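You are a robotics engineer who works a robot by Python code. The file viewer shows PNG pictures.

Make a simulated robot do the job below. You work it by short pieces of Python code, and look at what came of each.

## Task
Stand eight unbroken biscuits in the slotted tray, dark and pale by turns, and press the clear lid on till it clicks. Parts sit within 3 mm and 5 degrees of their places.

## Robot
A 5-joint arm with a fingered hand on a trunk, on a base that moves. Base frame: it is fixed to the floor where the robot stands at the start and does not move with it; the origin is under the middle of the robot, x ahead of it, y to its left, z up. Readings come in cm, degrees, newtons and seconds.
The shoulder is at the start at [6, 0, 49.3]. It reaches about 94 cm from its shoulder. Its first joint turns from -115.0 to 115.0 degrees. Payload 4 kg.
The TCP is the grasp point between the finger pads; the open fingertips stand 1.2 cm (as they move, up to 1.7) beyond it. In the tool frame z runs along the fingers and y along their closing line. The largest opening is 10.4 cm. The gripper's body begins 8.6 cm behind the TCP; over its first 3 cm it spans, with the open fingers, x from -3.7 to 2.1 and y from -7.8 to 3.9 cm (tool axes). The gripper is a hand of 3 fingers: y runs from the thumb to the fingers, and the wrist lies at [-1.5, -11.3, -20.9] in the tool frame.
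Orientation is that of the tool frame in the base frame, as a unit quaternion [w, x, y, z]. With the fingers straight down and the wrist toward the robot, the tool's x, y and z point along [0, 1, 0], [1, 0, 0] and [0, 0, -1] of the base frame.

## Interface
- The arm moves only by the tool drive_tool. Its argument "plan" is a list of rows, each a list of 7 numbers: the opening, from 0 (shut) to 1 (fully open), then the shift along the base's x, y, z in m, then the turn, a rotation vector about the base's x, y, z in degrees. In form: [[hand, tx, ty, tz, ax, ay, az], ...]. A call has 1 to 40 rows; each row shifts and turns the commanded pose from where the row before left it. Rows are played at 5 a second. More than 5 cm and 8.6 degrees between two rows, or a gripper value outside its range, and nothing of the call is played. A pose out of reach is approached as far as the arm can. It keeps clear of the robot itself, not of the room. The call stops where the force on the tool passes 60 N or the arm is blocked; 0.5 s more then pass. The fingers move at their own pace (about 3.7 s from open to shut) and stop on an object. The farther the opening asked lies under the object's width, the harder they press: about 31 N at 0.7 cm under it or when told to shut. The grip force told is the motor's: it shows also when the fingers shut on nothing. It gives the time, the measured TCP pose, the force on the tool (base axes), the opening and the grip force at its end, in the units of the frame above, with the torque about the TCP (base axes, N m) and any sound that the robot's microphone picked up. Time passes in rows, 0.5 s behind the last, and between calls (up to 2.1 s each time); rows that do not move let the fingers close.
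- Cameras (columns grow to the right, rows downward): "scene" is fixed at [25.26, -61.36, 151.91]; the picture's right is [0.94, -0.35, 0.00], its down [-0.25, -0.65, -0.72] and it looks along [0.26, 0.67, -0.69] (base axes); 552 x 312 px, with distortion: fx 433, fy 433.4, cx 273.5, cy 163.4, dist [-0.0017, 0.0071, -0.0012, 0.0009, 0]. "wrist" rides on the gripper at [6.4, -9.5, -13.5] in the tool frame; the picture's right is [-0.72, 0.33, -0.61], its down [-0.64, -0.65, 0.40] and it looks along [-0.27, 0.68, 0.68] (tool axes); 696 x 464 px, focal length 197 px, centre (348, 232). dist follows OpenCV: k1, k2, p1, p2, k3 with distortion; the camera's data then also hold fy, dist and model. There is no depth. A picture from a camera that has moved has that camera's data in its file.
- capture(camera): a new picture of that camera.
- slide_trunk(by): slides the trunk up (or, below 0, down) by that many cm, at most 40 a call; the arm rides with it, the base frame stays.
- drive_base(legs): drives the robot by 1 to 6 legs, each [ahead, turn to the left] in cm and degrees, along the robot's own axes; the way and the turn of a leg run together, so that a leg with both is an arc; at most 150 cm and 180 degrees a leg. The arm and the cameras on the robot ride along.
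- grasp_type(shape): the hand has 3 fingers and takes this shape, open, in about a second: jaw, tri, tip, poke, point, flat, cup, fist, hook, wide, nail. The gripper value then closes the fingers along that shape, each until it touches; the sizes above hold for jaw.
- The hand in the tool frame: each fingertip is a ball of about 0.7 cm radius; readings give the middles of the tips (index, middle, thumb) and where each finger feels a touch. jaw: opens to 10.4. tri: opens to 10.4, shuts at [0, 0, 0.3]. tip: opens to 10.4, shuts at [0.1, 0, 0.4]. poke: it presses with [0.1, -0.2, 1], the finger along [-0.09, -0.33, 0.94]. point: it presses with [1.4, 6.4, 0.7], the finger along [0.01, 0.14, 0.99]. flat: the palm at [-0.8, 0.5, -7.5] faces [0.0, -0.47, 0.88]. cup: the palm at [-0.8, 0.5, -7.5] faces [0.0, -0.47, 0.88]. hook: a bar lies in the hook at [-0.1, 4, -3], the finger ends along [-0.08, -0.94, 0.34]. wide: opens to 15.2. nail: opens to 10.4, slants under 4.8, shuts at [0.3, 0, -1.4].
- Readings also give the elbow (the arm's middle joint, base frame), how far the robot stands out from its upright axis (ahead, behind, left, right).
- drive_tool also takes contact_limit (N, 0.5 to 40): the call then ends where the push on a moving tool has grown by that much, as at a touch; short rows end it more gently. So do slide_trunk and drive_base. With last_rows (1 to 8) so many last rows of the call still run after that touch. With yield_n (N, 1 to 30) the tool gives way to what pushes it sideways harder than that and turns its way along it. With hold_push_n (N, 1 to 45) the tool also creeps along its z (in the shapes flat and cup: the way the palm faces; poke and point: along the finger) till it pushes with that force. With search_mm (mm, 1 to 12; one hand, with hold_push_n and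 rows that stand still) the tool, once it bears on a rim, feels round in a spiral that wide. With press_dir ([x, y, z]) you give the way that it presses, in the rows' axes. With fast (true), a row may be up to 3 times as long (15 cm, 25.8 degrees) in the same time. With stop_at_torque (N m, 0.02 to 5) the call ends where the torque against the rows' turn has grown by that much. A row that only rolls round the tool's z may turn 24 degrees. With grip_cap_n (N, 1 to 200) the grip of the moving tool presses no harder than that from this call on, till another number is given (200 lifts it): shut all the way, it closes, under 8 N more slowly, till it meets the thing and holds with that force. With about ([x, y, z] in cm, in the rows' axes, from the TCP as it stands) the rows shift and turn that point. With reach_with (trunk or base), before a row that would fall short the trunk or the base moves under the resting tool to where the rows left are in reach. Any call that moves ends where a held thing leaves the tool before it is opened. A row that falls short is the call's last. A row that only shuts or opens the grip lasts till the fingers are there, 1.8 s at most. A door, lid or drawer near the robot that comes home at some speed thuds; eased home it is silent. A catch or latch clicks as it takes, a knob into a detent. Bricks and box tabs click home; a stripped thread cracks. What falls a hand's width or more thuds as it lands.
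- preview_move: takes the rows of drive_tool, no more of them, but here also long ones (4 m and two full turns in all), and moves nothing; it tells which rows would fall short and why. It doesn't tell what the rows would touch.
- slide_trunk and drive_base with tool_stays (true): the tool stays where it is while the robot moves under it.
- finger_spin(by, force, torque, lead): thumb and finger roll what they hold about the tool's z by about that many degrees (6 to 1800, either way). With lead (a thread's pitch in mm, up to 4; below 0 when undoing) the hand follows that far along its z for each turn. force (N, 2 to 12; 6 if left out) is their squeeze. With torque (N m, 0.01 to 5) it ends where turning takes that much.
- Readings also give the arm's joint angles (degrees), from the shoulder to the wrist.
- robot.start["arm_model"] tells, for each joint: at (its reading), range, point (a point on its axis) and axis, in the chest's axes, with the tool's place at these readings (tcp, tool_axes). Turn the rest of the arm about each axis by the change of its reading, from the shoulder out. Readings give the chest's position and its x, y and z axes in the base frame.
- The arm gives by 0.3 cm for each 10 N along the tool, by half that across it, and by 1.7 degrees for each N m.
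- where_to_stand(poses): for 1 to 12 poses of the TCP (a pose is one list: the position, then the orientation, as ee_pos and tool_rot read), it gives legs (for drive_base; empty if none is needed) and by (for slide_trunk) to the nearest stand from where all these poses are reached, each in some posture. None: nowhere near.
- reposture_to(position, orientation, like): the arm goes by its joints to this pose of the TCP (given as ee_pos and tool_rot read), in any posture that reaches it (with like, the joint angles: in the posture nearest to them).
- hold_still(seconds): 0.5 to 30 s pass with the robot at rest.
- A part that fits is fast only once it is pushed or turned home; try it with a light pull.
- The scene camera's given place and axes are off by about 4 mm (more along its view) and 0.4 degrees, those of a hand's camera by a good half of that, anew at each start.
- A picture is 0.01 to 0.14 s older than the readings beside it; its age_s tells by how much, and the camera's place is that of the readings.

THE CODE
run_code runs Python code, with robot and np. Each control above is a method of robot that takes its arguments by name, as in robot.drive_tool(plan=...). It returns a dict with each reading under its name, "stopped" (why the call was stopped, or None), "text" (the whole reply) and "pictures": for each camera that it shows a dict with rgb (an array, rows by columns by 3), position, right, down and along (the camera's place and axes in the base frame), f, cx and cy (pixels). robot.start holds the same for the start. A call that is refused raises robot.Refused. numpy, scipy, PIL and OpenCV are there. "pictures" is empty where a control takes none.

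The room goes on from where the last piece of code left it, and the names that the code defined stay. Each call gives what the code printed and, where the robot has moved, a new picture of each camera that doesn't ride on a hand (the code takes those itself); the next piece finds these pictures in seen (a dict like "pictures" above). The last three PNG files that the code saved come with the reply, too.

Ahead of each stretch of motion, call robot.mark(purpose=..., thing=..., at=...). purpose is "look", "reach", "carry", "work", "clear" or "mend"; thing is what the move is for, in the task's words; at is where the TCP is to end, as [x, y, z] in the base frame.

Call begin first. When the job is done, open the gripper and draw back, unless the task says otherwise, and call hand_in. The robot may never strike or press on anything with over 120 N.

Request:
begin()

```text
The code runs in /workdir/runs/start0.
time: 0.0
ee_pos: [18.86, -25.3, 102.13]
tool_rot: [0.237, 0.952, 0.18, 0.07]
force: [-0.2, 0.8, -0.4]
moment: [0.01, -0.03, 0.02]
opening: 10.36
finger_force: 0.0
shape: jaw
fingertips: [[0.63, 5.82, 0.34], [-1.12, 5.85, 0.41], [-0.03, -6.01, 0.19]]
joint angles: [66.7, -17.8, 0.0, 48.9, 0.0, 83.3, 3.0]
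elbow: [3.36, 6.51, 82.83]
trunk travel left (down, up): [-0.6, 98.4]
robot x, y, heading: [0.07, -0.02, 0.1]
stands out: [28.6, 28.6, 32.6, 32.6]
chest position: [-0.05, -0.06, 49.32]
chest axes: [[1.0, 0.0, 0.0], [0.0, 1.0, -0.0001], [0.0, 0.0001, 1.0]]
at 0 s; pictures: scene
```

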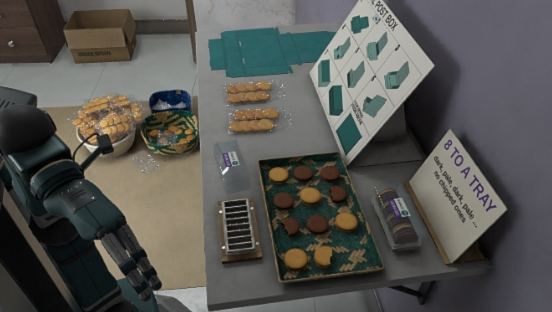

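```python
from PIL import Image
import cv2
s=robot.start
print({k:v for k,v in s.items() if k not in('pictures','text')})
p=s['pictures']['scene']
print({k:v for k,v in p.items() if k!='rgb'})
im=Image.fromarray(p['rgb'])
im.crop((190,120,450,300)).resize((1560,1080),Image.BICUBIC).save('a.png')
w=robot.capture(camera='wrist')
print(w['text'])
pw=w['pictures']['wrist']
print({k:v for k,v in pw.items() if k!='rgb'})
Image.fromarray(pw['rgb']).resize((1392,928),Image.BICUBIC).save('b.png')
```

```text
{'stopped': None, 'time': 0.0, 'ee_pos': [18.86, -25.3, 102.13], 'tool_rot': [0.237, 0.952, 0.18, 0.07], 'force': [-0.2, 0.8, -0.4], 'moment': [0.01, -0.03, 0.02], 'opening': 10.36, 'finger_force': 0.0, 'shape': 'jaw', 'fingertips': [[0.63, 5.82, 0.34], [-1.12, 5.85, 0.41], [-0.03, -6.01, 0.19]], 'joint angles': [66.7, -17.8, 0.0, 48.9, 0.0, 83.3, 3.0], 'elbow': [3.36, 6.51, 82.83], 'trunk travel left (down, up)': [-0.6, 98.4], 'robot x, y, heading': [0.07, -0.02, 0.1], 'stands out': [28.6, 28.6, 32.6, 32.6], 'chest position': [-0.05, -0.06, 49.32], 'chest axes': [[1.0, 0.0, 0.0], [0.0, 1.0, -0.0001], [0.0, 0.0001, 1.0]], 'arm_model': {'at': [66.67, -17.76, 0.0, 48.93, 0.0, 83.28, 3.05], 'range': [[-112.0, 112.0], [-18.0, 155.0], [0.0, 0.0], [2.0, 147.0], [0.0, 0.0], [-115.0, 115.0], [-172.0, 172.0]], 'point': [[6.0, 0.0, -9.99], [6.0, 0.0, 0.01], [4.77, 2.85, 9.7], [3.31, 6.23, 33.47], [4.37, 3.77, 45.11], [9.31, -7.69, 65.74], [11.84, -13.54, 62.85]], 'axis': [[0.0, 0.0001, -1.0], [0.9183, 0.396, 0.0], [0.0, 0.0, 0.0], [0.9183, 0.396, 0.0], [0.0, 0.0, 0.0], [0.9183, 0.396, 0.0], [0.3605, -0.8359, -0.4138]], 'slides': [False, False, False, False, False, False, False], 'tcp': [18.79, -25.38, 52.87], 'tool_axes': [[0.9257, 0.3752, 0.0484], [0.3086, -0.823, 0.477], [0.2188, -0.4266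, -0.8776]]}}
{'position': array([ 25.26, -61.36, 151.91]), 'right': array([ 0.9351, -0.3544,  0.    ]), 'down': array([-0.2458, -0.6485, -0.7205]), 'along': array([ 0.2554,  0.6737, -0.6935]), 'f': 433.0, 'cx': 273.5, 'cy': 163.4, 'fy': 433.4, 'dist': array([-0.0017,  0.0071, -0.0012,  0.0009,  0.    ]), 'model': 'radial', 'age_s': 0.023}
taken
{'position': array([ 18.96,  -9.35, 109.84]), 'right': array([-0.6995, -0.2775,  0.6586]), 'down': array([-0.706 ,  0.1249, -0.6971]), 'along': array([ 0.1112, -0.9525, -0.2833]), 'f': 197.0, 'cx': 348.0, 'cy': 232.0, 'age_s': 0.046}
at 0 s; pictures: a.png, b.png
```

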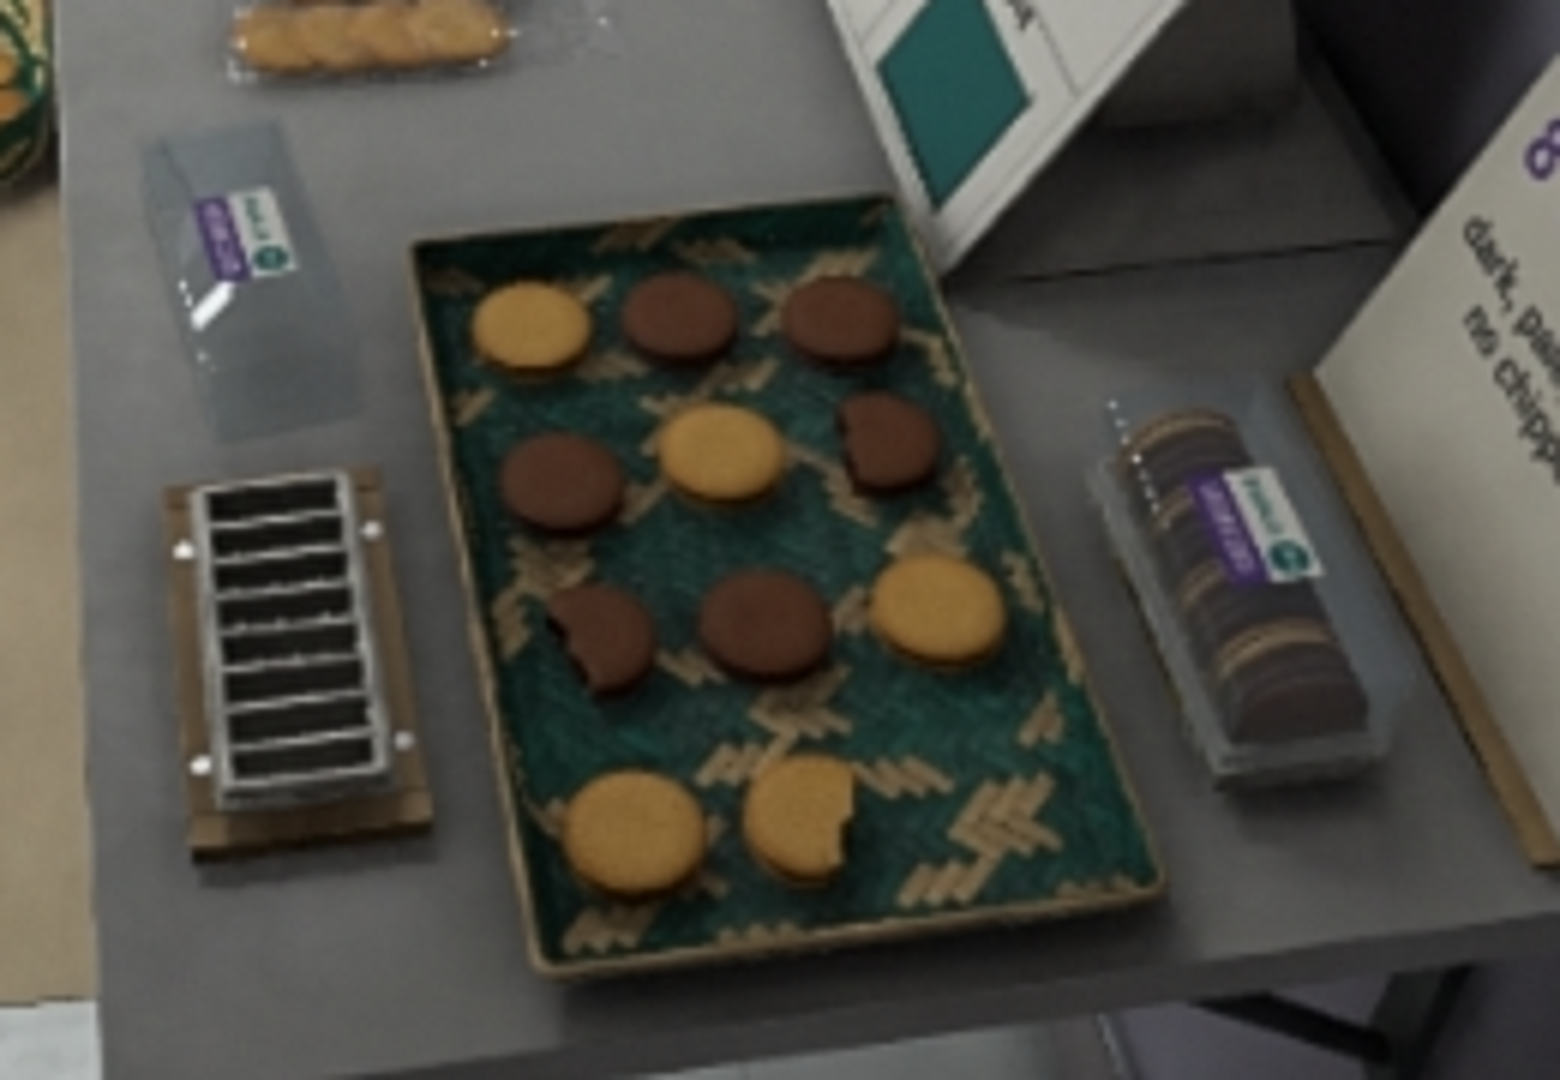

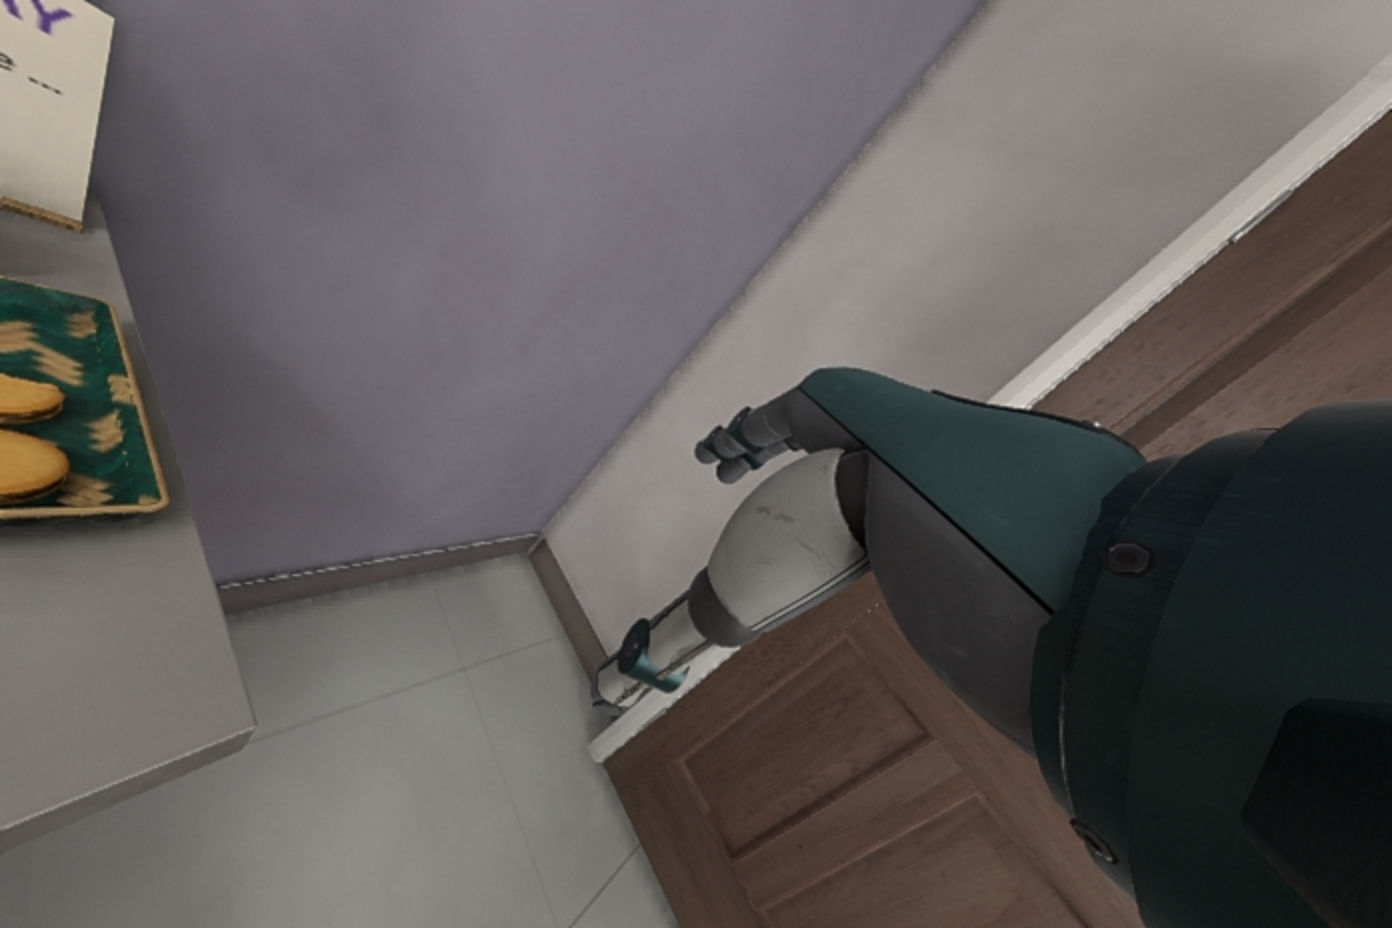

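```python
from scipy.spatial.transform import Rotation as Rot
np.set_printoptions(precision=3,suppress=True,linewidth=160)
def ray(c,u,v):
    f=c['f'];fy=c.get('fy',f)
    if 'dist' in c and c['dist'] is not None:
        K=np.array([[f,0,c['cx']],[0,fy,c['cy']],[0,0,1.]])
        x,y=cv2.undistortPoints(np.array([[[u,v]]],float),K,np.array(c['dist'],float))[0,0]
    else: x,y=(u-c['cx'])/f,(v-c['cy'])/fy
    d=np.array(c['along'])+x*np.array(c['right'])+y*np.array(c['down'])
    return np.array(c['position'],float),d/np.linalg.norm(d)
def onz(c,u,v,z):
    o,d=ray(c,u,v);return o+d*(z-o[2])/d[2]
def proj(c,P):
    P=np.atleast_2d(P)-np.array(c['position'])
    X=np.stack([P@c['right'],P@c['down'],P@c['along']],1)
    f=c['f'];fy=c.get('fy',f)
    x=X[:,0]/X[:,2];y=X[:,1]/X[:,2]
    if 'dist' in c:
        k1,k2,p1,p2,k3=c['dist'];r2=x*x+y*y;k=1+k1*r2+k2*r2**2
        x,y=x*k+2*p1*x*y+p2*(r2+2*x*x),y*k+p1*(r2+2*y*y)+2*p2*x*y
    return np.stack([c['cx']+f*x,c['cy']+fy*y],1)
def tri(*obs):
    A=np.zeros((3,3));b=np.zeros(3);rs=[ray(*o) for o in obs]
    for o,d in rs:
        M=np.eye(3)-np.outer(d,d);A+=M;b+=M@o
    P=np.linalg.solve(A,b)
    return P,[round(float(np.linalg.norm(np.cross(P-o,d))),2) for o,d in rs]
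def crop(c,box,k,name,pts=None):
    rgb=c['rgb'] if isinstance(c,dict) else c
    im=Image.fromarray(rgb).crop(box).resize(((box[2]-box[0])*k,(box[3]-box[1])*k),Image.BICUBIC)
    a=np.array(im)
    if pts is not None:
        for u,v in pts:
            cv2.circle(a,(int((u+.5-box[0])*k),int((v+.5-box[1])*k)),2,(255,0,0),-1)
    Image.fromarray(a).save(name)
S0=p;W0=pw
print(tri((S0,190+540/6-.5,120+975/6-.5),(W0,165/2-.5,510/2-.5)))
print(tri((S0,190+1166/6-.5,120+892/6-.5),(W0,112/2-.5,304/2-.5)))
print(tri((S0,208,304),(W0,255/2-.5,727/2-.5)))
# average several scene pictures
ims=[robot.capture(camera='scene')['pictures']['scene']['rgb'].astype(float) for i in range(8)]
print(np.std(ims,0).mean())
S0=dict(S0);S0['rgb']=np.mean(ims,0).round().astype(np.uint8)
crop(S0,(0,0,552,312),3,'a.png')
crop(S0,(205,130,285,275),9,'b.png')
crop(S0,(360,170,440,265),12,'c.png')
```

```text
(array([ 41.276, -22.292,  81.109]), [0.05, 0.05])
(array([ 60.65 , -26.601,  81.41 ]), [0.13, 0.13])
(array([ 27.841, -20.863,  79.158]), [0.07, 0.07])
0.6908077872554007
at 0 s; pictures: a.png, b.png, c.png
```

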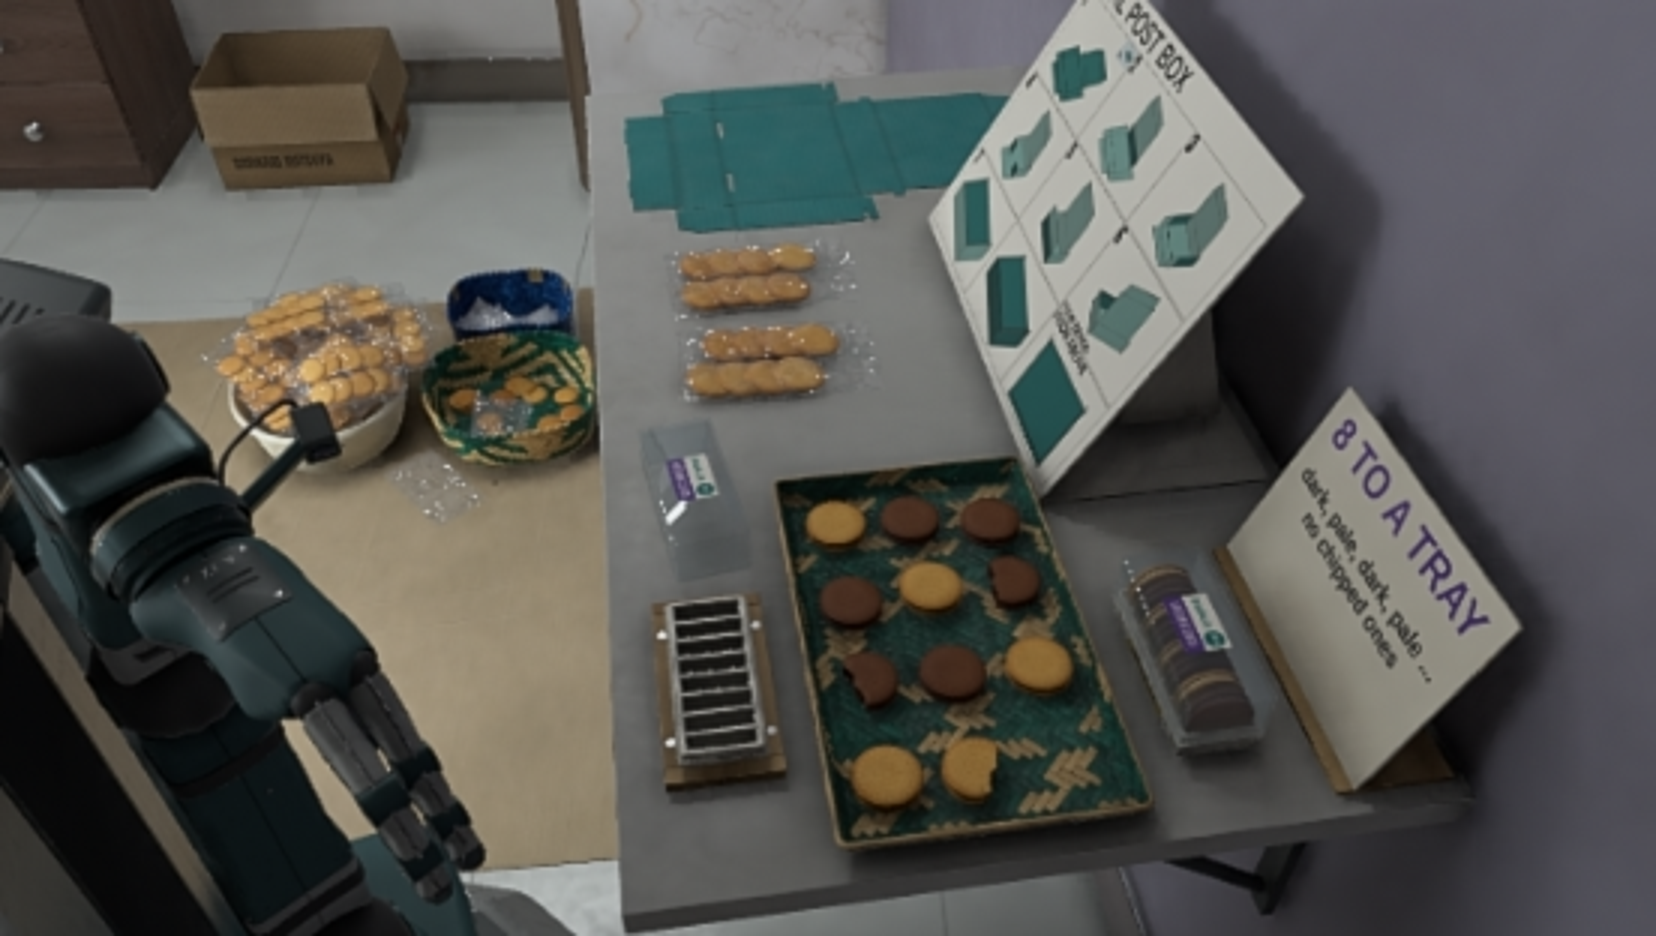

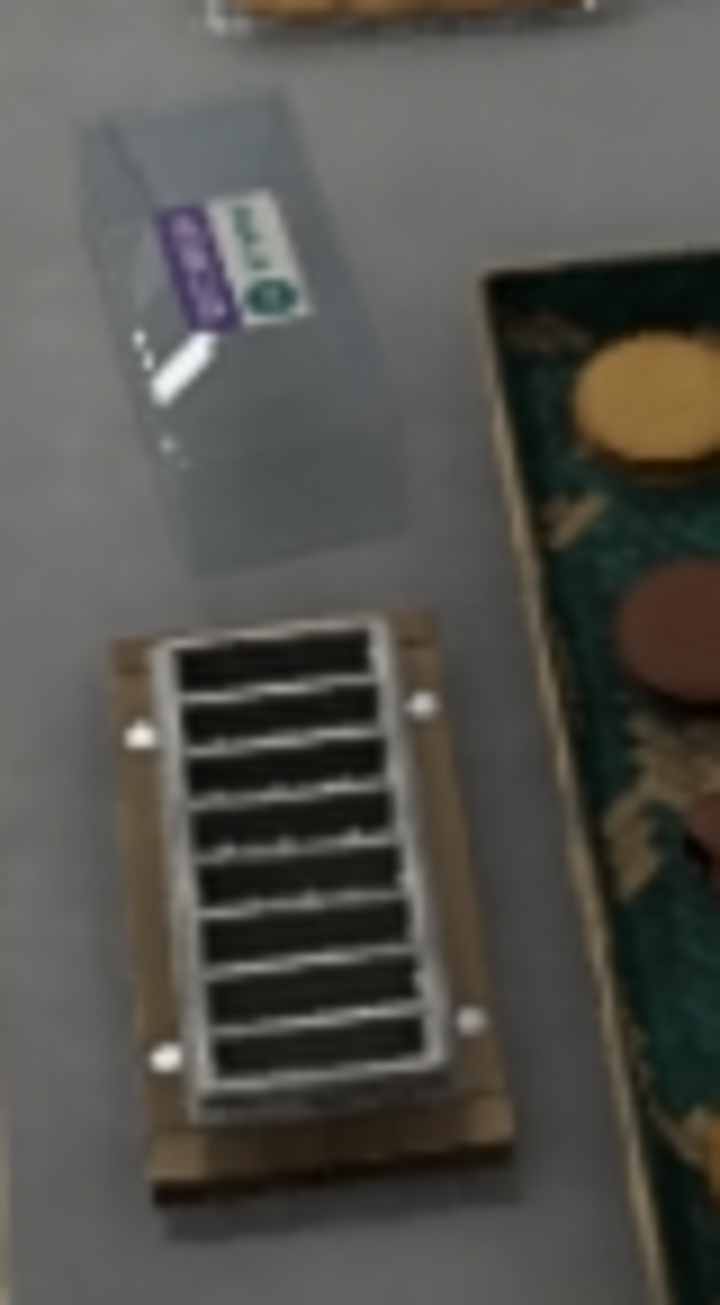

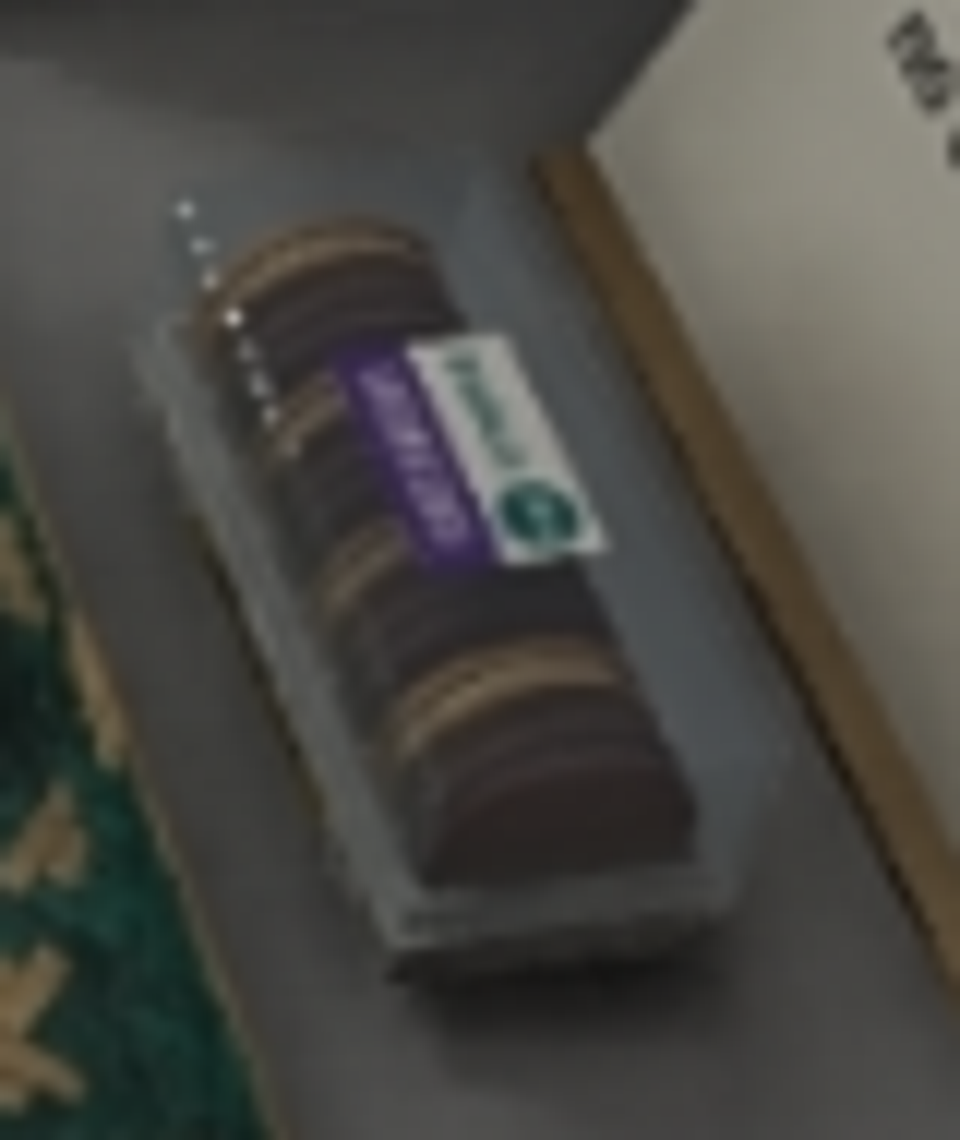

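```python
def topview(c,z,x0,x1,y0,y1,k,name=None,grid=5):
    xs=np.arange(x0,x1,1/k);ys=np.arange(y1,y0,-1/k)
    X,Y=np.meshgrid(xs,ys)
    uv=proj(c,np.stack([X.ravel(),Y.ravel(),np.full(X.size,z)],1)).astype(np.float32)
    a=cv2.remap(c['rgb'],uv[:,0].reshape(X.shape),uv[:,1].reshape(X.shape),cv2.INTER_CUBIC)
    if grid:
        b=a.copy()
        for x in np.arange(np.ceil(x0/grid)*grid,x1,grid):
            cv2.line(b,(int((x-x0)*k),0),(int((x-x0)*k),a.shape[0]),(255,255,0),1);cv2.putText(a,'%g'%x,(int((x-x0)*k)+2,12),0,.45,(255,255,0));cv2.putText(b,'%g'%x,(int((x-x0)*k)+2,12),0,.45,(255,255,0))
        for y in np.arange(np.ceil(y0/grid)*grid,y1,grid):
            cv2.line(b,(0,int((y1-y)*k)),(a.shape[1],int((y1-y)*k)),(255,255,0),1);cv2.putText(a,'%g'%y,(2,int((y1-y)*k)-2),0,.45,(255,255,0));cv2.putText(b,'%g'%y,(2,int((y1-y)*k)-2),0,.45,(255,255,0))
        a=cv2.addWeighted(a,.7,b,.3,0)
    if name: Image.fromarray(a).save(name)
    return a
topview(S0,80.7,20,90,-35,35,16,'a.png')
def sp(u,v):return (205+u/9-.5,130+v/9-.5)
for n,(u,v),z in [('tray',(155,643),82.5),('tray',(387,615),82.5),('tray',(448,1065),82.5),('tray',(192,1098),82.5),('board',(150,1185),80),('board',(515,1145),80),('board',(108,638),80),('lid',(192,577),79.2),('lid',(412,535),79.2),('lidtop',(75,125),83),('lidtop',(287,88),83)]:
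    print(n,onz(S0,*sp(u,v),z))
print(onz(S0,196,32,79.2),onz(S0,208,304,79.2),onz(S0,489,265,79.2))
```

```text
tray [36.48  -0.772 82.5  ]
tray [41.872 -1.873 82.5  ]
tray [ 39.068 -14.502  82.5  ]
tray [ 33.713 -13.375  82.5  ]
board [ 32.543 -13.478  80.   ]
board [ 40.25  -15.306  80.   ]
board [35.853  1.974 80.   ]
lid [38.483  3.895 79.2  ]
lid [44.104  3.298 79.2  ]
lidtop [39.422 17.262 83.   ]
lidtop [45.184 16.7   83.   ]
[50.114 81.482 79.2  ] [ 27.91 -20.86  79.2 ] [ 81.116 -32.253  79.2  ]
at 0 s; pictures: a.png
```

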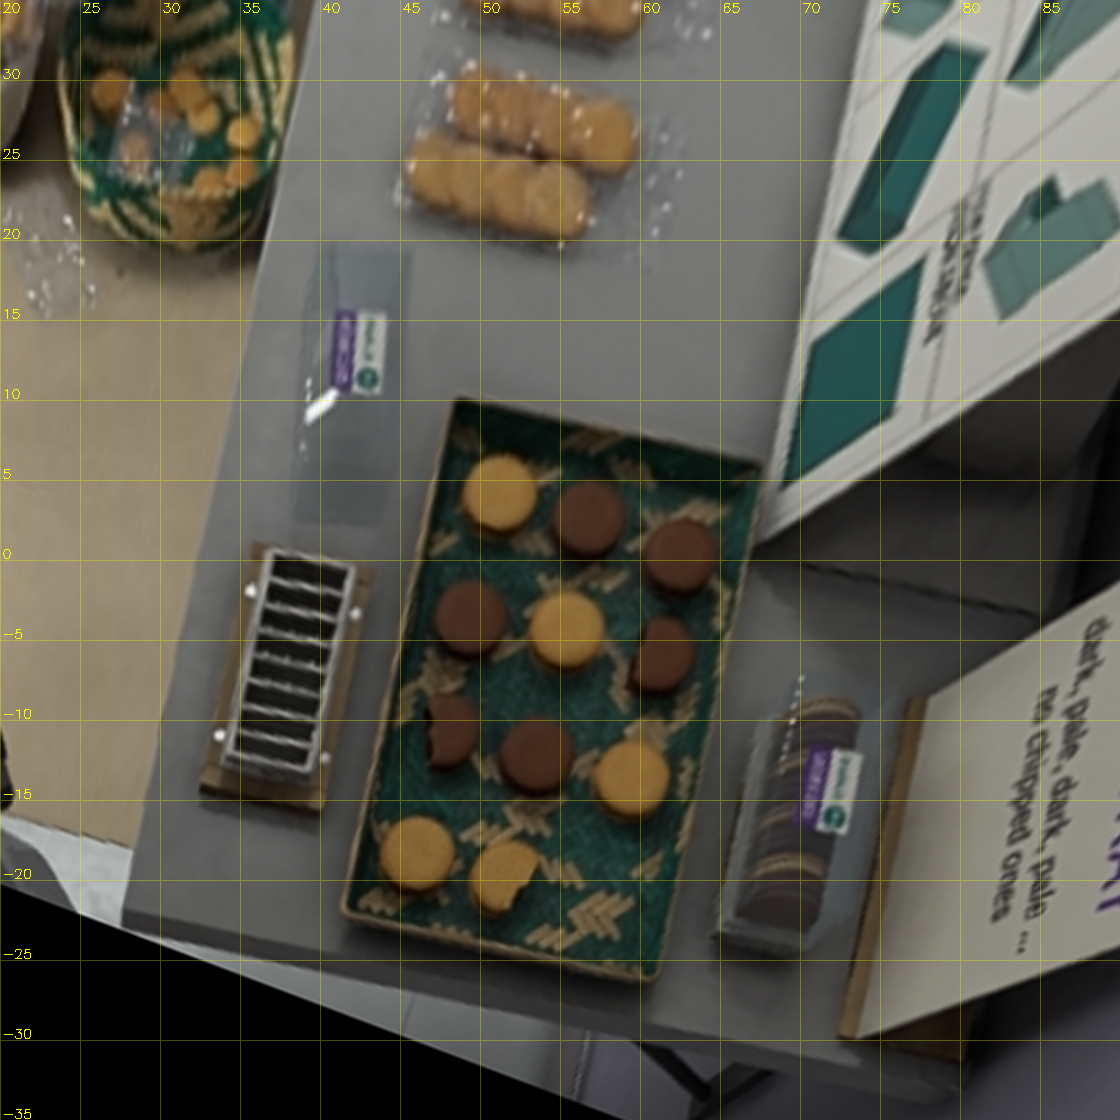

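```python
from scipy.optimize import least_squares, brentq
am=robot.start['arm_model']
Rt0=np.array(am['tool_axes']).T
U,_,Vt=np.linalg.svd(Rt0);Rt0=U@Vt
tcp0=np.array(am['tcp']);PT=np.array(am['point']);AX=np.array(am['axis'])
a_t=Rt0.T@AX[6];a_t/=np.linalg.norm(a_t);w_t=Rt0.T@(PT[5]-tcp0)
print(a_t,w_t,Rt0.T@(PT[6]-tcp0), (PT[5]-PT[1])@AX[1],(PT[6]-PT[1])@AX[1])
def q2R(q):return Rot.from_quat([q[1],q[2],q[3],q[0]]).as_matrix()
def R2q(R):
    x,y,z,w=Rot.from_matrix(R).as_quat();return [w,x,y,z]
def fk(q,chest,hd):
    R=np.eye(3);t=np.zeros(3);pts=[]
    for i in [0,1,3,5,6]:
        pts.append(R@PT[i]+t)
        Ri=Rot.from_rotvec(AX[i]/np.linalg.norm(AX[i])*np.radians(q[i]-am['at'][i])).as_matrix()
        t=R@(PT[i]-Ri@PT[i])+t;R=R@Ri
    C=Rot.from_euler('z',hd,degrees=True).as_matrix()
    return C@(R@tcp0+t)+chest,C@R@Rt0,np.array(pts)@C.T+chest
print(fk(s['joint angles'],np.array([0,0,49.3]),0))
print('room corner',onz(W0,270,270,0),'door',onz(W0,298,380,0),'door2',onz(W0,340,463,0),'wall',onz(W0,112,307,0))
print('leg?',onz(S0,1262/3,912/3,0),onz(S0,1262/3,912/3,50))
print('bowls',onz(S0,105,158,0),onz(S0,170,155,0),onz(S0,147,174,0))
print('base',onz(S0,190,300,20),onz(S0,160,295,20))
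crop(S0,(0,80,260,312),5,'a.png')
```

```text
[0.    0.602 0.799] [ -1.516 -11.345 -20.915] [ -1.508  -7.128 -15.33 ] -0.005666999999999996 0.0010320000000003905
(array([ 18.753, -25.34 , 102.2  ]), array([[ 0.926,  0.309,  0.218],
       [ 0.375, -0.822, -0.428],
       [ 0.048,  0.478, -0.877]]), array([[  6.   ,   0.   ,  39.31 ],
       [  6.   ,  -0.   ,  49.31 ],
       [  3.304,   6.253,  82.765],
       [  9.281,  -7.634, 115.054],
       [ 11.809, -13.488, 112.169]]))
room corner [  59.75  -141.854    0.   ] door [ -8.288 -98.226   0.   ] door2 [-48.09  -86.779  -0.   ] wall [ 74.829 -56.36    0.   ]
leg? [106.053  -5.23    0.   ] [ 79.46  -23.704  50.   ]
bowls [  1.768 120.523   0.   ] [ 33.415 110.986   0.   ] [ 20.115 101.27    0.   ]
base [24.85  15.613 20.   ] [15.873 20.945 20.   ]
at 0 s; pictures: a.png
```

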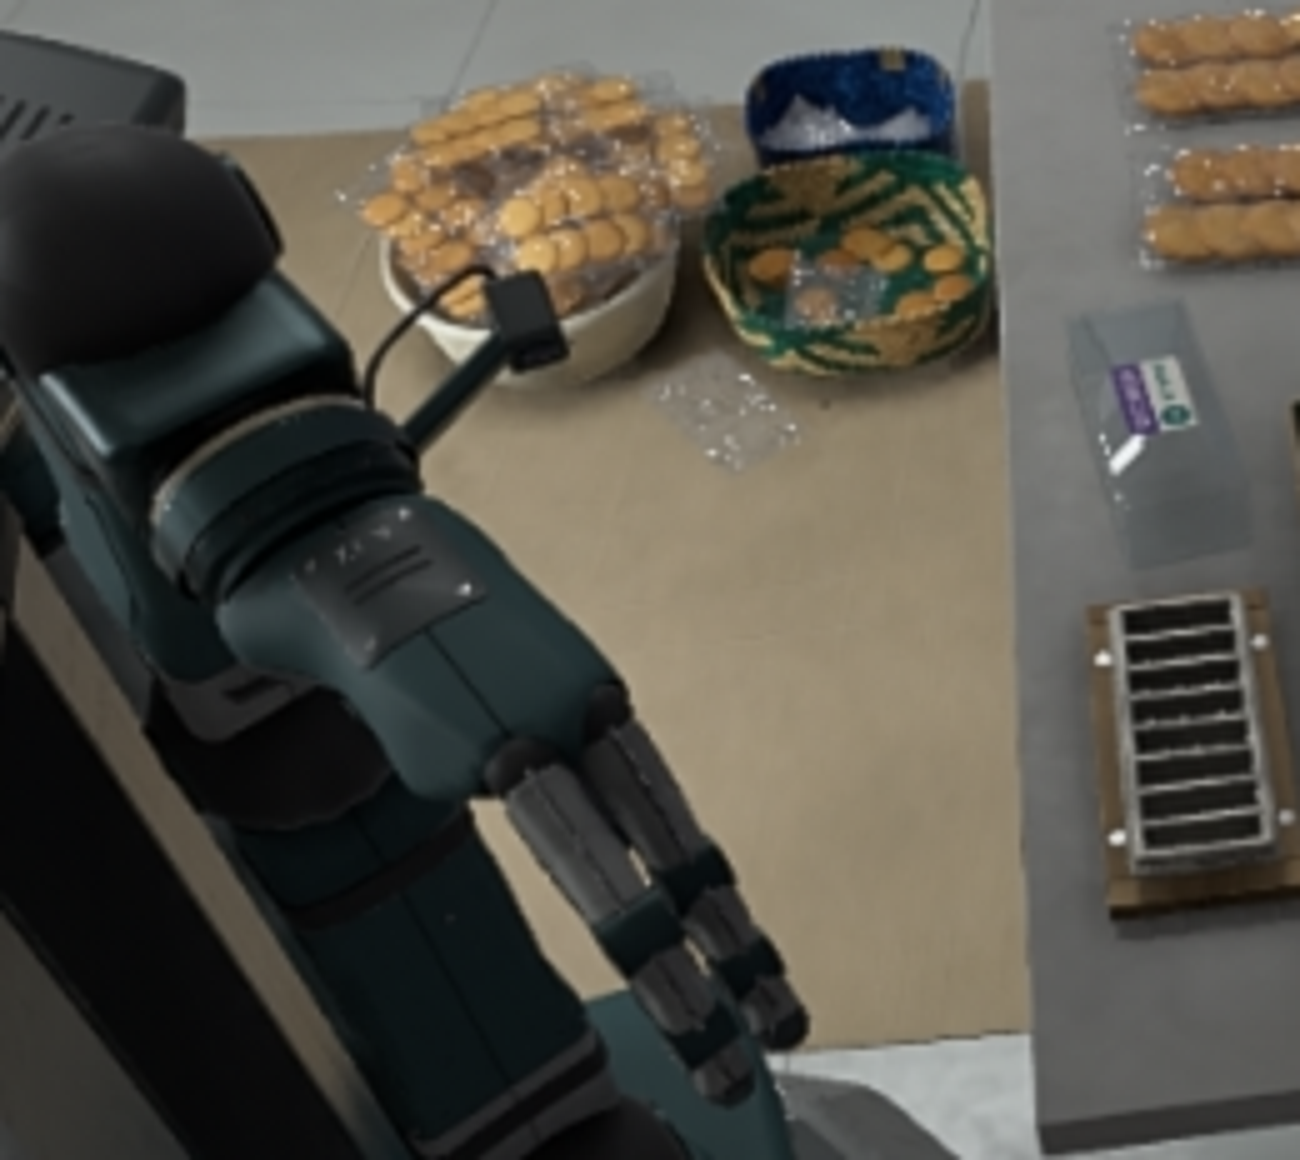

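```python
robot.mark(purpose='reach',thing='first biscuit',at=[49.4,-3.6,80.5])
r=robot.grasp_type(shape='tip');print(r['text'])
def cap(cam='wrist',n=3):
    ps=[robot.capture(camera=cam)['pictures'][cam] for i in range(n)]
    c=dict(ps[-1]);c['rgb']=np.mean([q['rgb'].astype(float) for q in ps],0).round().astype(np.uint8);return c
W1=cap();S1=cap('scene')
def pose(r):return np.array(r['ee_pos'],float),q2R(r['tool_rot'])
def tips(r):
    P,R=pose(r);return P+np.array(r['fingertips'])@R.T
crop(W1,(230,130,490,400),4,'a.png',proj(W1,tips(r)))
crop(S1,(0,130,200,312),6,'b.png',proj(S1,tips(r)))
```

```text
time: 0.9
ee_pos: [18.85, -25.3, 102.13]
tool_rot: [0.237, 0.952, 0.18, 0.07]
force: [-0.1, -0.1, 0.0]
moment: [0.0, 0.05, -0.02]
opening: 10.3
finger_force: 0.1
shape: tip
fingertips: [[0.03, 5.79, 0.3], [-0.89, -0.44, -4.14], [-0.03, -6.01, 0.19]]
joint angles: [66.7, -17.8, 0.0, 48.9, 0.0, 83.3, 3.0]
elbow: [3.36, 6.51, 82.83]
trunk travel left (down, up): [-0.6, 98.4]
robot x, y, heading: [0.07, -0.02, 0.1]
stands out: [28.6, 28.6, 32.6, 32.6]
chest position: [-0.05, -0.06, 49.32]
chest axes: [[1.0, 0.0, 0.0], [0.0, 1.0, -0.0001], [0.0, 0.0001, 1.0]]
at 1 s; pictures: scene, a.png, b.png
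```

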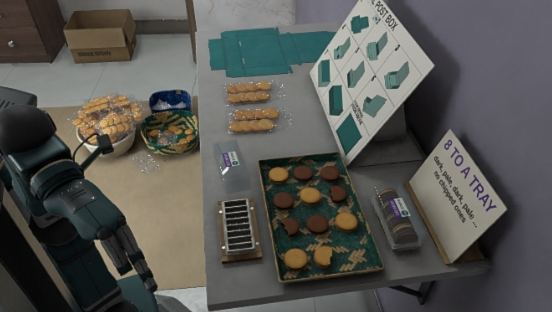

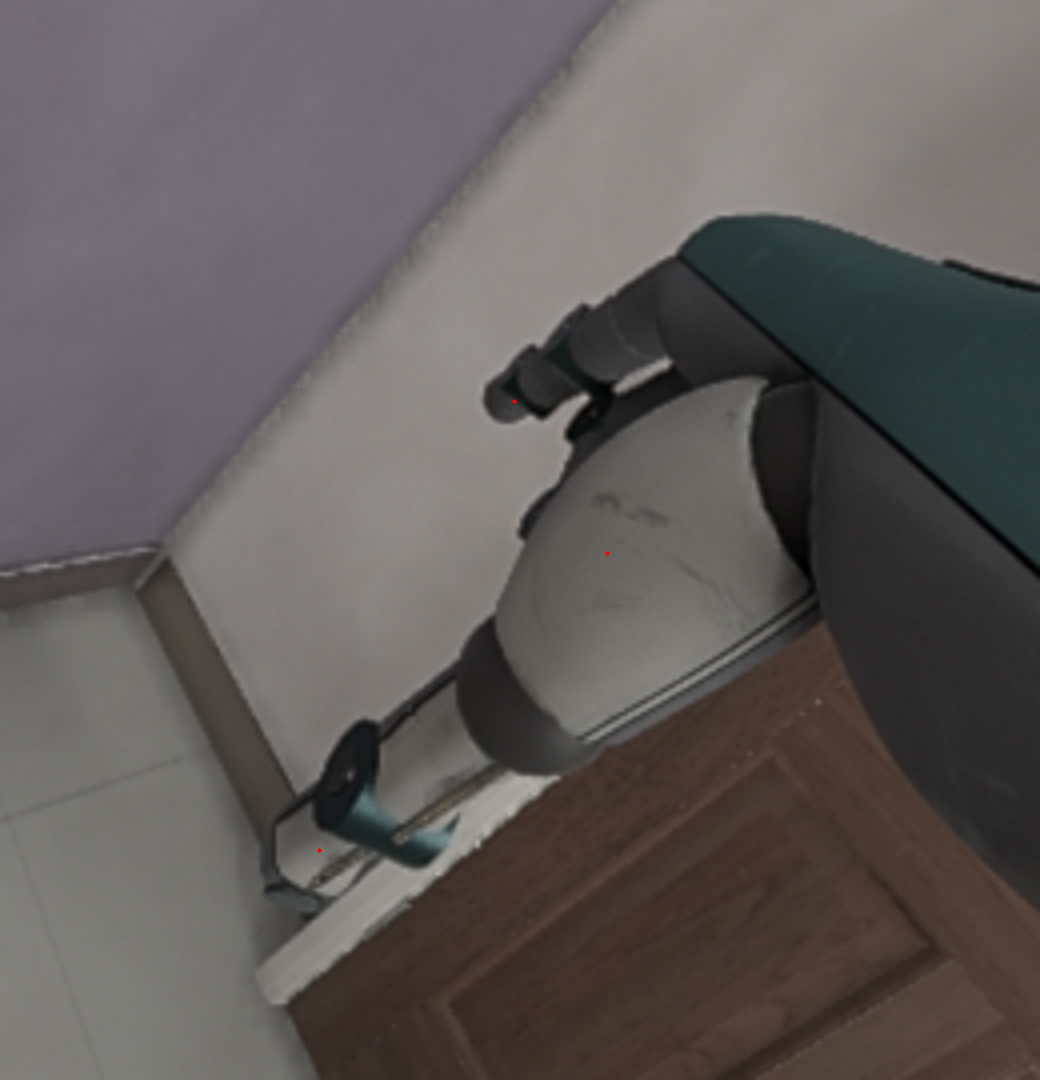

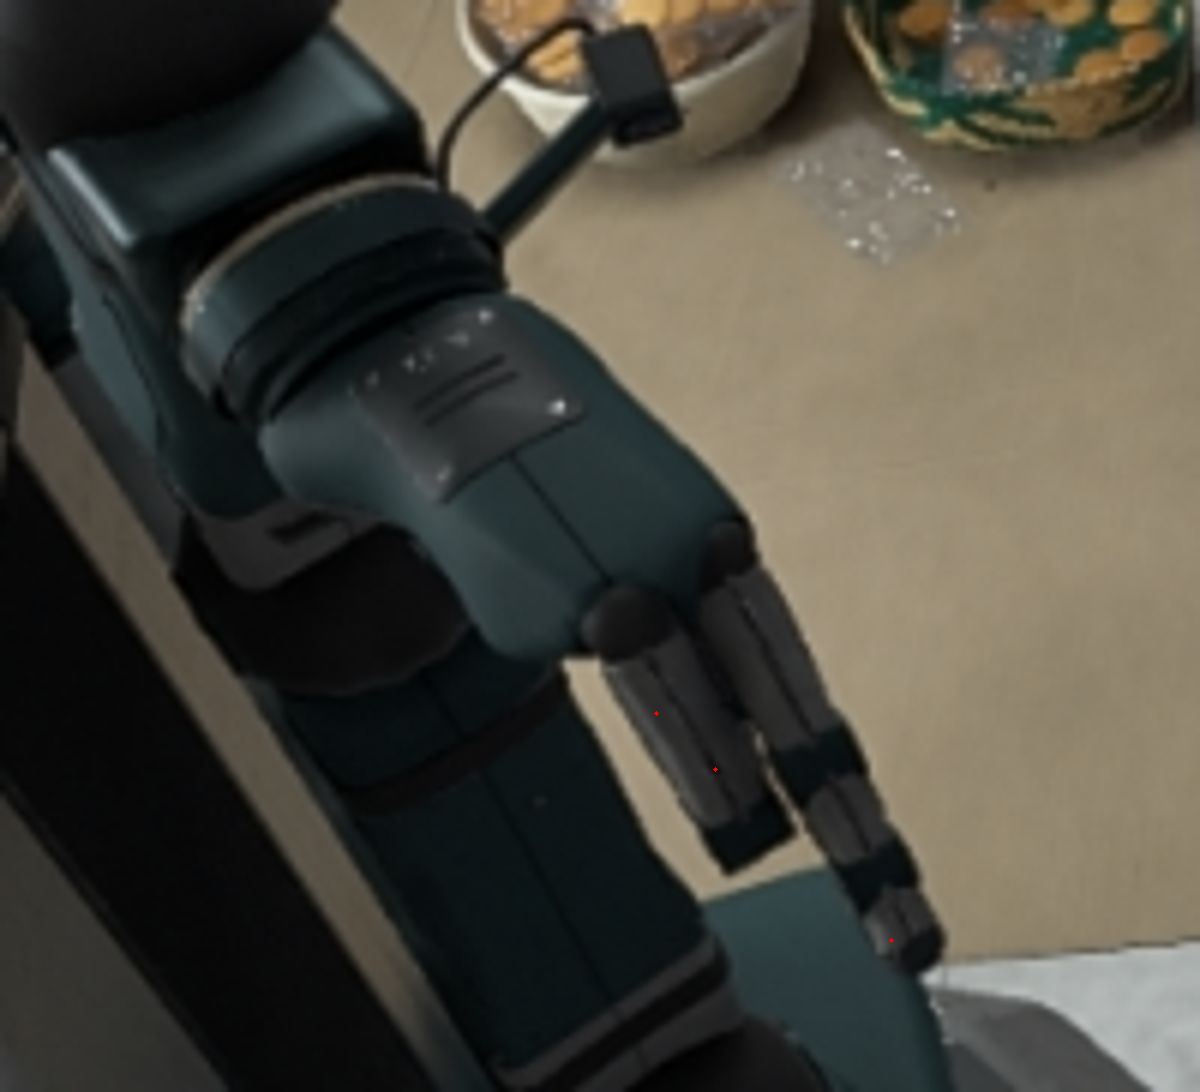

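```python
robot.mark(purpose='reach',thing='first pale biscuit',at=[51.2,4.1,80.5])
r=robot.drive_base(legs=[[0,80],[-49,0]]);print(r['text'])
W2=cap();S2=cap('scene')
crop(W2,(0,0,696,464),2,'a.png')
LOG=[('W1',W1,None),('W2',W2,r)]
```

```text
time: 7.2
ee_pos: [20.51, -33.76, 102.25]
tool_rot: [0.134, 0.603, 0.758, 0.208]
force: [0.4, 0.0, -0.2]
moment: [0.01, -0.01, -0.03]
opening: 10.38
finger_force: 0.0
shape: tip
fingertips: [[-0.05, 5.77, 0.22], [-0.92, -0.4, -4.71], [-0.01, -5.98, 0.24]]
joint angles: [66.6, -17.8, 0.0, 49.0, 0.0, 83.2, 3.1]
elbow: [-12.99, -44.37, 82.9]
trunk travel left (down, up): [-0.6, 98.4]
robot x, y, heading: [-7.55, -48.67, 81.6]
stands out: [28.6, 28.6, 32.6, 32.6]
chest position: [-7.33, -48.62, 49.42]
chest axes: [[0.1458, 0.9893, 0.0002], [-0.9893, 0.1458, -0.0001], [-0.0001, -0.0002, 1.0]]
at 7 s; pictures: scene, a.png
```

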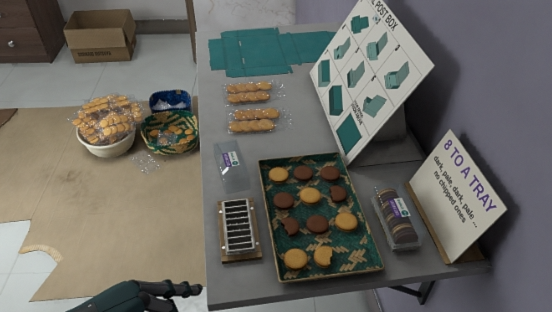

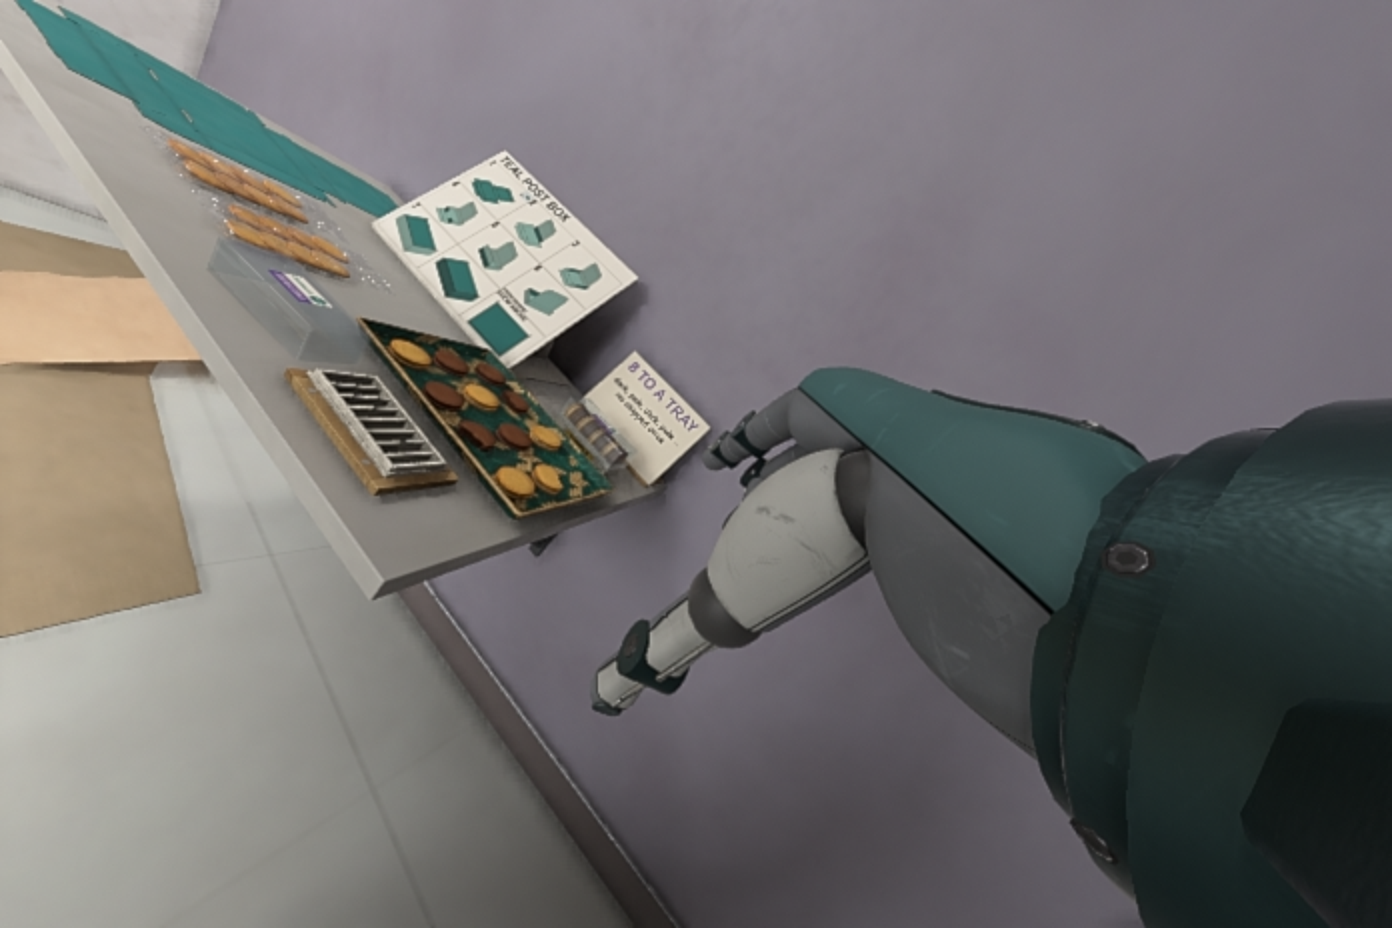

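```python
xt=np.array([1.,0,0]);xt=xt-a_t*(xt@a_t)
B=np.array([a_t,xt,np.cross(a_t,xt)])
def Rz(d):return Rot.from_euler('z',d,degrees=True).as_matrix()
def ypr(R):return Rot.from_matrix(R@B.T).as_euler('ZYX',degrees=True)
def mkR(y,e,ro):return Rot.from_euler('ZYX',[y,e,ro],degrees=True).as_matrix()@B
def shoulder(r):
    c=(np.array(r['chest position'][:2])+np.array(r['robot x, y, heading'][:2]))/2
    return c+6*np.array(r['chest axes'][0][:2])
SH=shoulder(r)
def feas(P,e,ro,c_t=np.zeros(3),sh=None):
    # orientation with the tool point c_t at P
    sh=SH if sh is None else sh
    off=mkR(0,e,ro)@(c_t-w_t);d=P[:2]-sh
    y=np.degrees(np.arctan2(d[1],d[0])-np.arcsin(off[1]/np.linalg.norm(d)))
    return mkR(y,e,ro)
def resid(P,R,sh=None):
    sh=SH if sh is None else sh
    W=P+R@w_t;d=W[:2]-sh
    return np.degrees(np.arctan2(d[1],d[0]))-ypr(R)[0]
from scipy.ndimage import gaussian_filter1d
def path(r,wps,g0=None,v=3.6,w=6.5,blend=0.6,start=None):
    # wps: list of (P,pitch,roll,opening); rounded polyline, eased at both ends
    P0,R0=pose(r) if start is None else start
    y0,e0,r0=ypr(R0)
    X=np.array([[*P0,e0,r0,wps[0][3] if g0 is None else g0]]+[[*a,b,c,d] for a,b,c,d in wps])
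    T=[0]
    for a,b in zip(X[:-1],X[1:]):
        ang=np.degrees(Rot.from_matrix(feas(b[:3],b[3],b[4])@feas(a[:3],a[3],a[4]).T).magnitude())
        T.append(T[-1]+max(np.linalg.norm(b[:3]-a[:3])/v,ang/w,1e-3))
    T=np.array(T);tt=np.linspace(0,T[-1],801)
    D=np.stack([np.interp(tt,T,X[:,i]) for i in range(6)],1)
    Dp=np.vstack([2*D[0]-D[:0:-1],D,2*D[-1]-D[-2::-1]])
    D=gaussian_filter1d(Dp,min(190,max(1,blend/T[-1]*800)),axis=0)[800:1601]
    n=int(np.ceil(T[-1]+2)) if T[-1]>1 else 2
    sp_=np.array([min(1,(i+1)/2.5,(n-i)/3.5) for i in range(n)]);u=np.cumsum(sp_)/sp_.sum()*T[-1]
    rows=[];Pp,Rp=P0,R0
    dy0=y0-ypr(feas(P0,e0,r0))[0]
    for k,ui in enumerate(u):
        x=np.array([np.interp(ui,tt,D[:,i]) for i in range(6)])
        R=Rz(dy0*(1-ui/T[-1]))@feas(x[:3],x[3],x[4])
        rows.append([float(np.clip(x[5],0,1)),*((x[:3]-Pp)/100),*Rot.from_matrix(R@Rp.T).as_rotvec(degrees=True)])
        Pp,Rp=x[:3],R
    return [[float(a) for a in b] for b in rows]
def brief(r):
    P,R=pose(r)
    print('t',r['time'],'P',P,'ypr',ypr(R),'F',r['force'],'M',r['moment'],'open',r['opening'],'ff',r['finger_force'],'tips',r['fingertips'],'stop',r['stopped'],'res %.2f'%resid(P,R))
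    known={'time','ee_pos','tool_rot','force','moment','opening','finger_force','shape','fingertips','joint angles','elbow','trunk travel left (down, up)','robot x, y, heading','stands out','chest position','chest axes'}
    for l in r['text'].splitlines():
        if l.split(':')[0] not in known: print('  >',l)
brief(r);print(SH)
def pickR(t,th=0):
    t=np.radians(t);n=np.array([np.sin(t),0,np.cos(t)]);u=np.array([np.cos(t),0,-np.sin(t)])
    return Rz(th)@np.array([[0,1,0],[1,0,0],[0,0,-1.]]).T@np.array([u,[0,1,0],n])
def placeR(t,th,psi=0):
    t=np.radians(t);n=np.array([np.sin(t),0,np.cos(t)]);u=np.array([np.cos(t),0,-np.sin(t)])
    return Rz(th)@Rot.from_euler('y',psi,degrees=True).as_matrix()@np.array([[0,0,1],[1,0,0],[0,1,0.]]).T@np.array([u,[0,1,0],n])
TH=-12.0;TC=np.array([37.85,-7.4,82.3])
for k in range(8):
    C=TC+Rz(TH)@np.array([0,(3.5-k)*1.56,0])
    t=brentq(lambda t:resid(C-placeR(t,TH)@np.array([0,0,.7]),placeR(t,TH)),5,70)
    print(k,t,ypr(placeR(t,TH)),ypr(pickR(t)))
rows=path(r,[(np.array([30,-15,92.]),38,-35,0.6)],g0=1)
print(len(rows),robot.preview_move(plan=rows)['text'])
R=feas(np.array([30,-15,92.]),38,-35);print(np.array([30,-15,92.])+R@w_t,np.array([30,-15,92.])+R@np.array([6.4,-9.5,-13.5]))
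crop(W2,(95,105,325,270),7,'a.png')
```

```text
t 7.2 P [ 20.51 -33.76 102.25] ypr [14.938 24.431  3.007] F [0.4, 0.0, -0.2] M [0.01, -0.01, -0.03] open 10.38 ff 0.0 tips [[-0.05, 5.77, 0.22], [-0.92, -0.4, -4.71], [-0.01, -5.98, 0.24]] stop None res -0.20
[ -6.565 -42.709]
0 26.97853563839567 [37.785 21.238 72.968] [-31.045  45.378 -40.224]
1 30.570238969628956 [36.809 23.962 70.431] [-34.013  43.446 -44.464]
2 33.79426981031948 [35.801 26.37  68.062] [-36.429  41.585 -48.037]
3 36.75263313384469 [34.758 28.543 65.8  ] [-38.449  39.787 -51.135]
4 39.508252568361456 [33.678 30.533 63.609] [-40.17   38.04  -53.875]
5 42.10318894995696 [32.557 32.372 61.462] [-41.659  36.341 -56.336]
6 44.56721279942828 [31.396 34.083 59.342] [-42.959  34.682 -58.575]
7 46.922322133665006 [30.191 35.683 57.236] [-44.105  33.059 -60.631]
11 every row is in reach
fingertips at the last pose, as now bent (base frame): [[32.5, -9.7, 92.6], [28.4, -15.4, 96.4], [27.7, -20.4, 90.9]]
[ 16.751 -24.406 109.448] [ 14.781 -19.889  99.611]
at 7 s; pictures: scene, a.png
```

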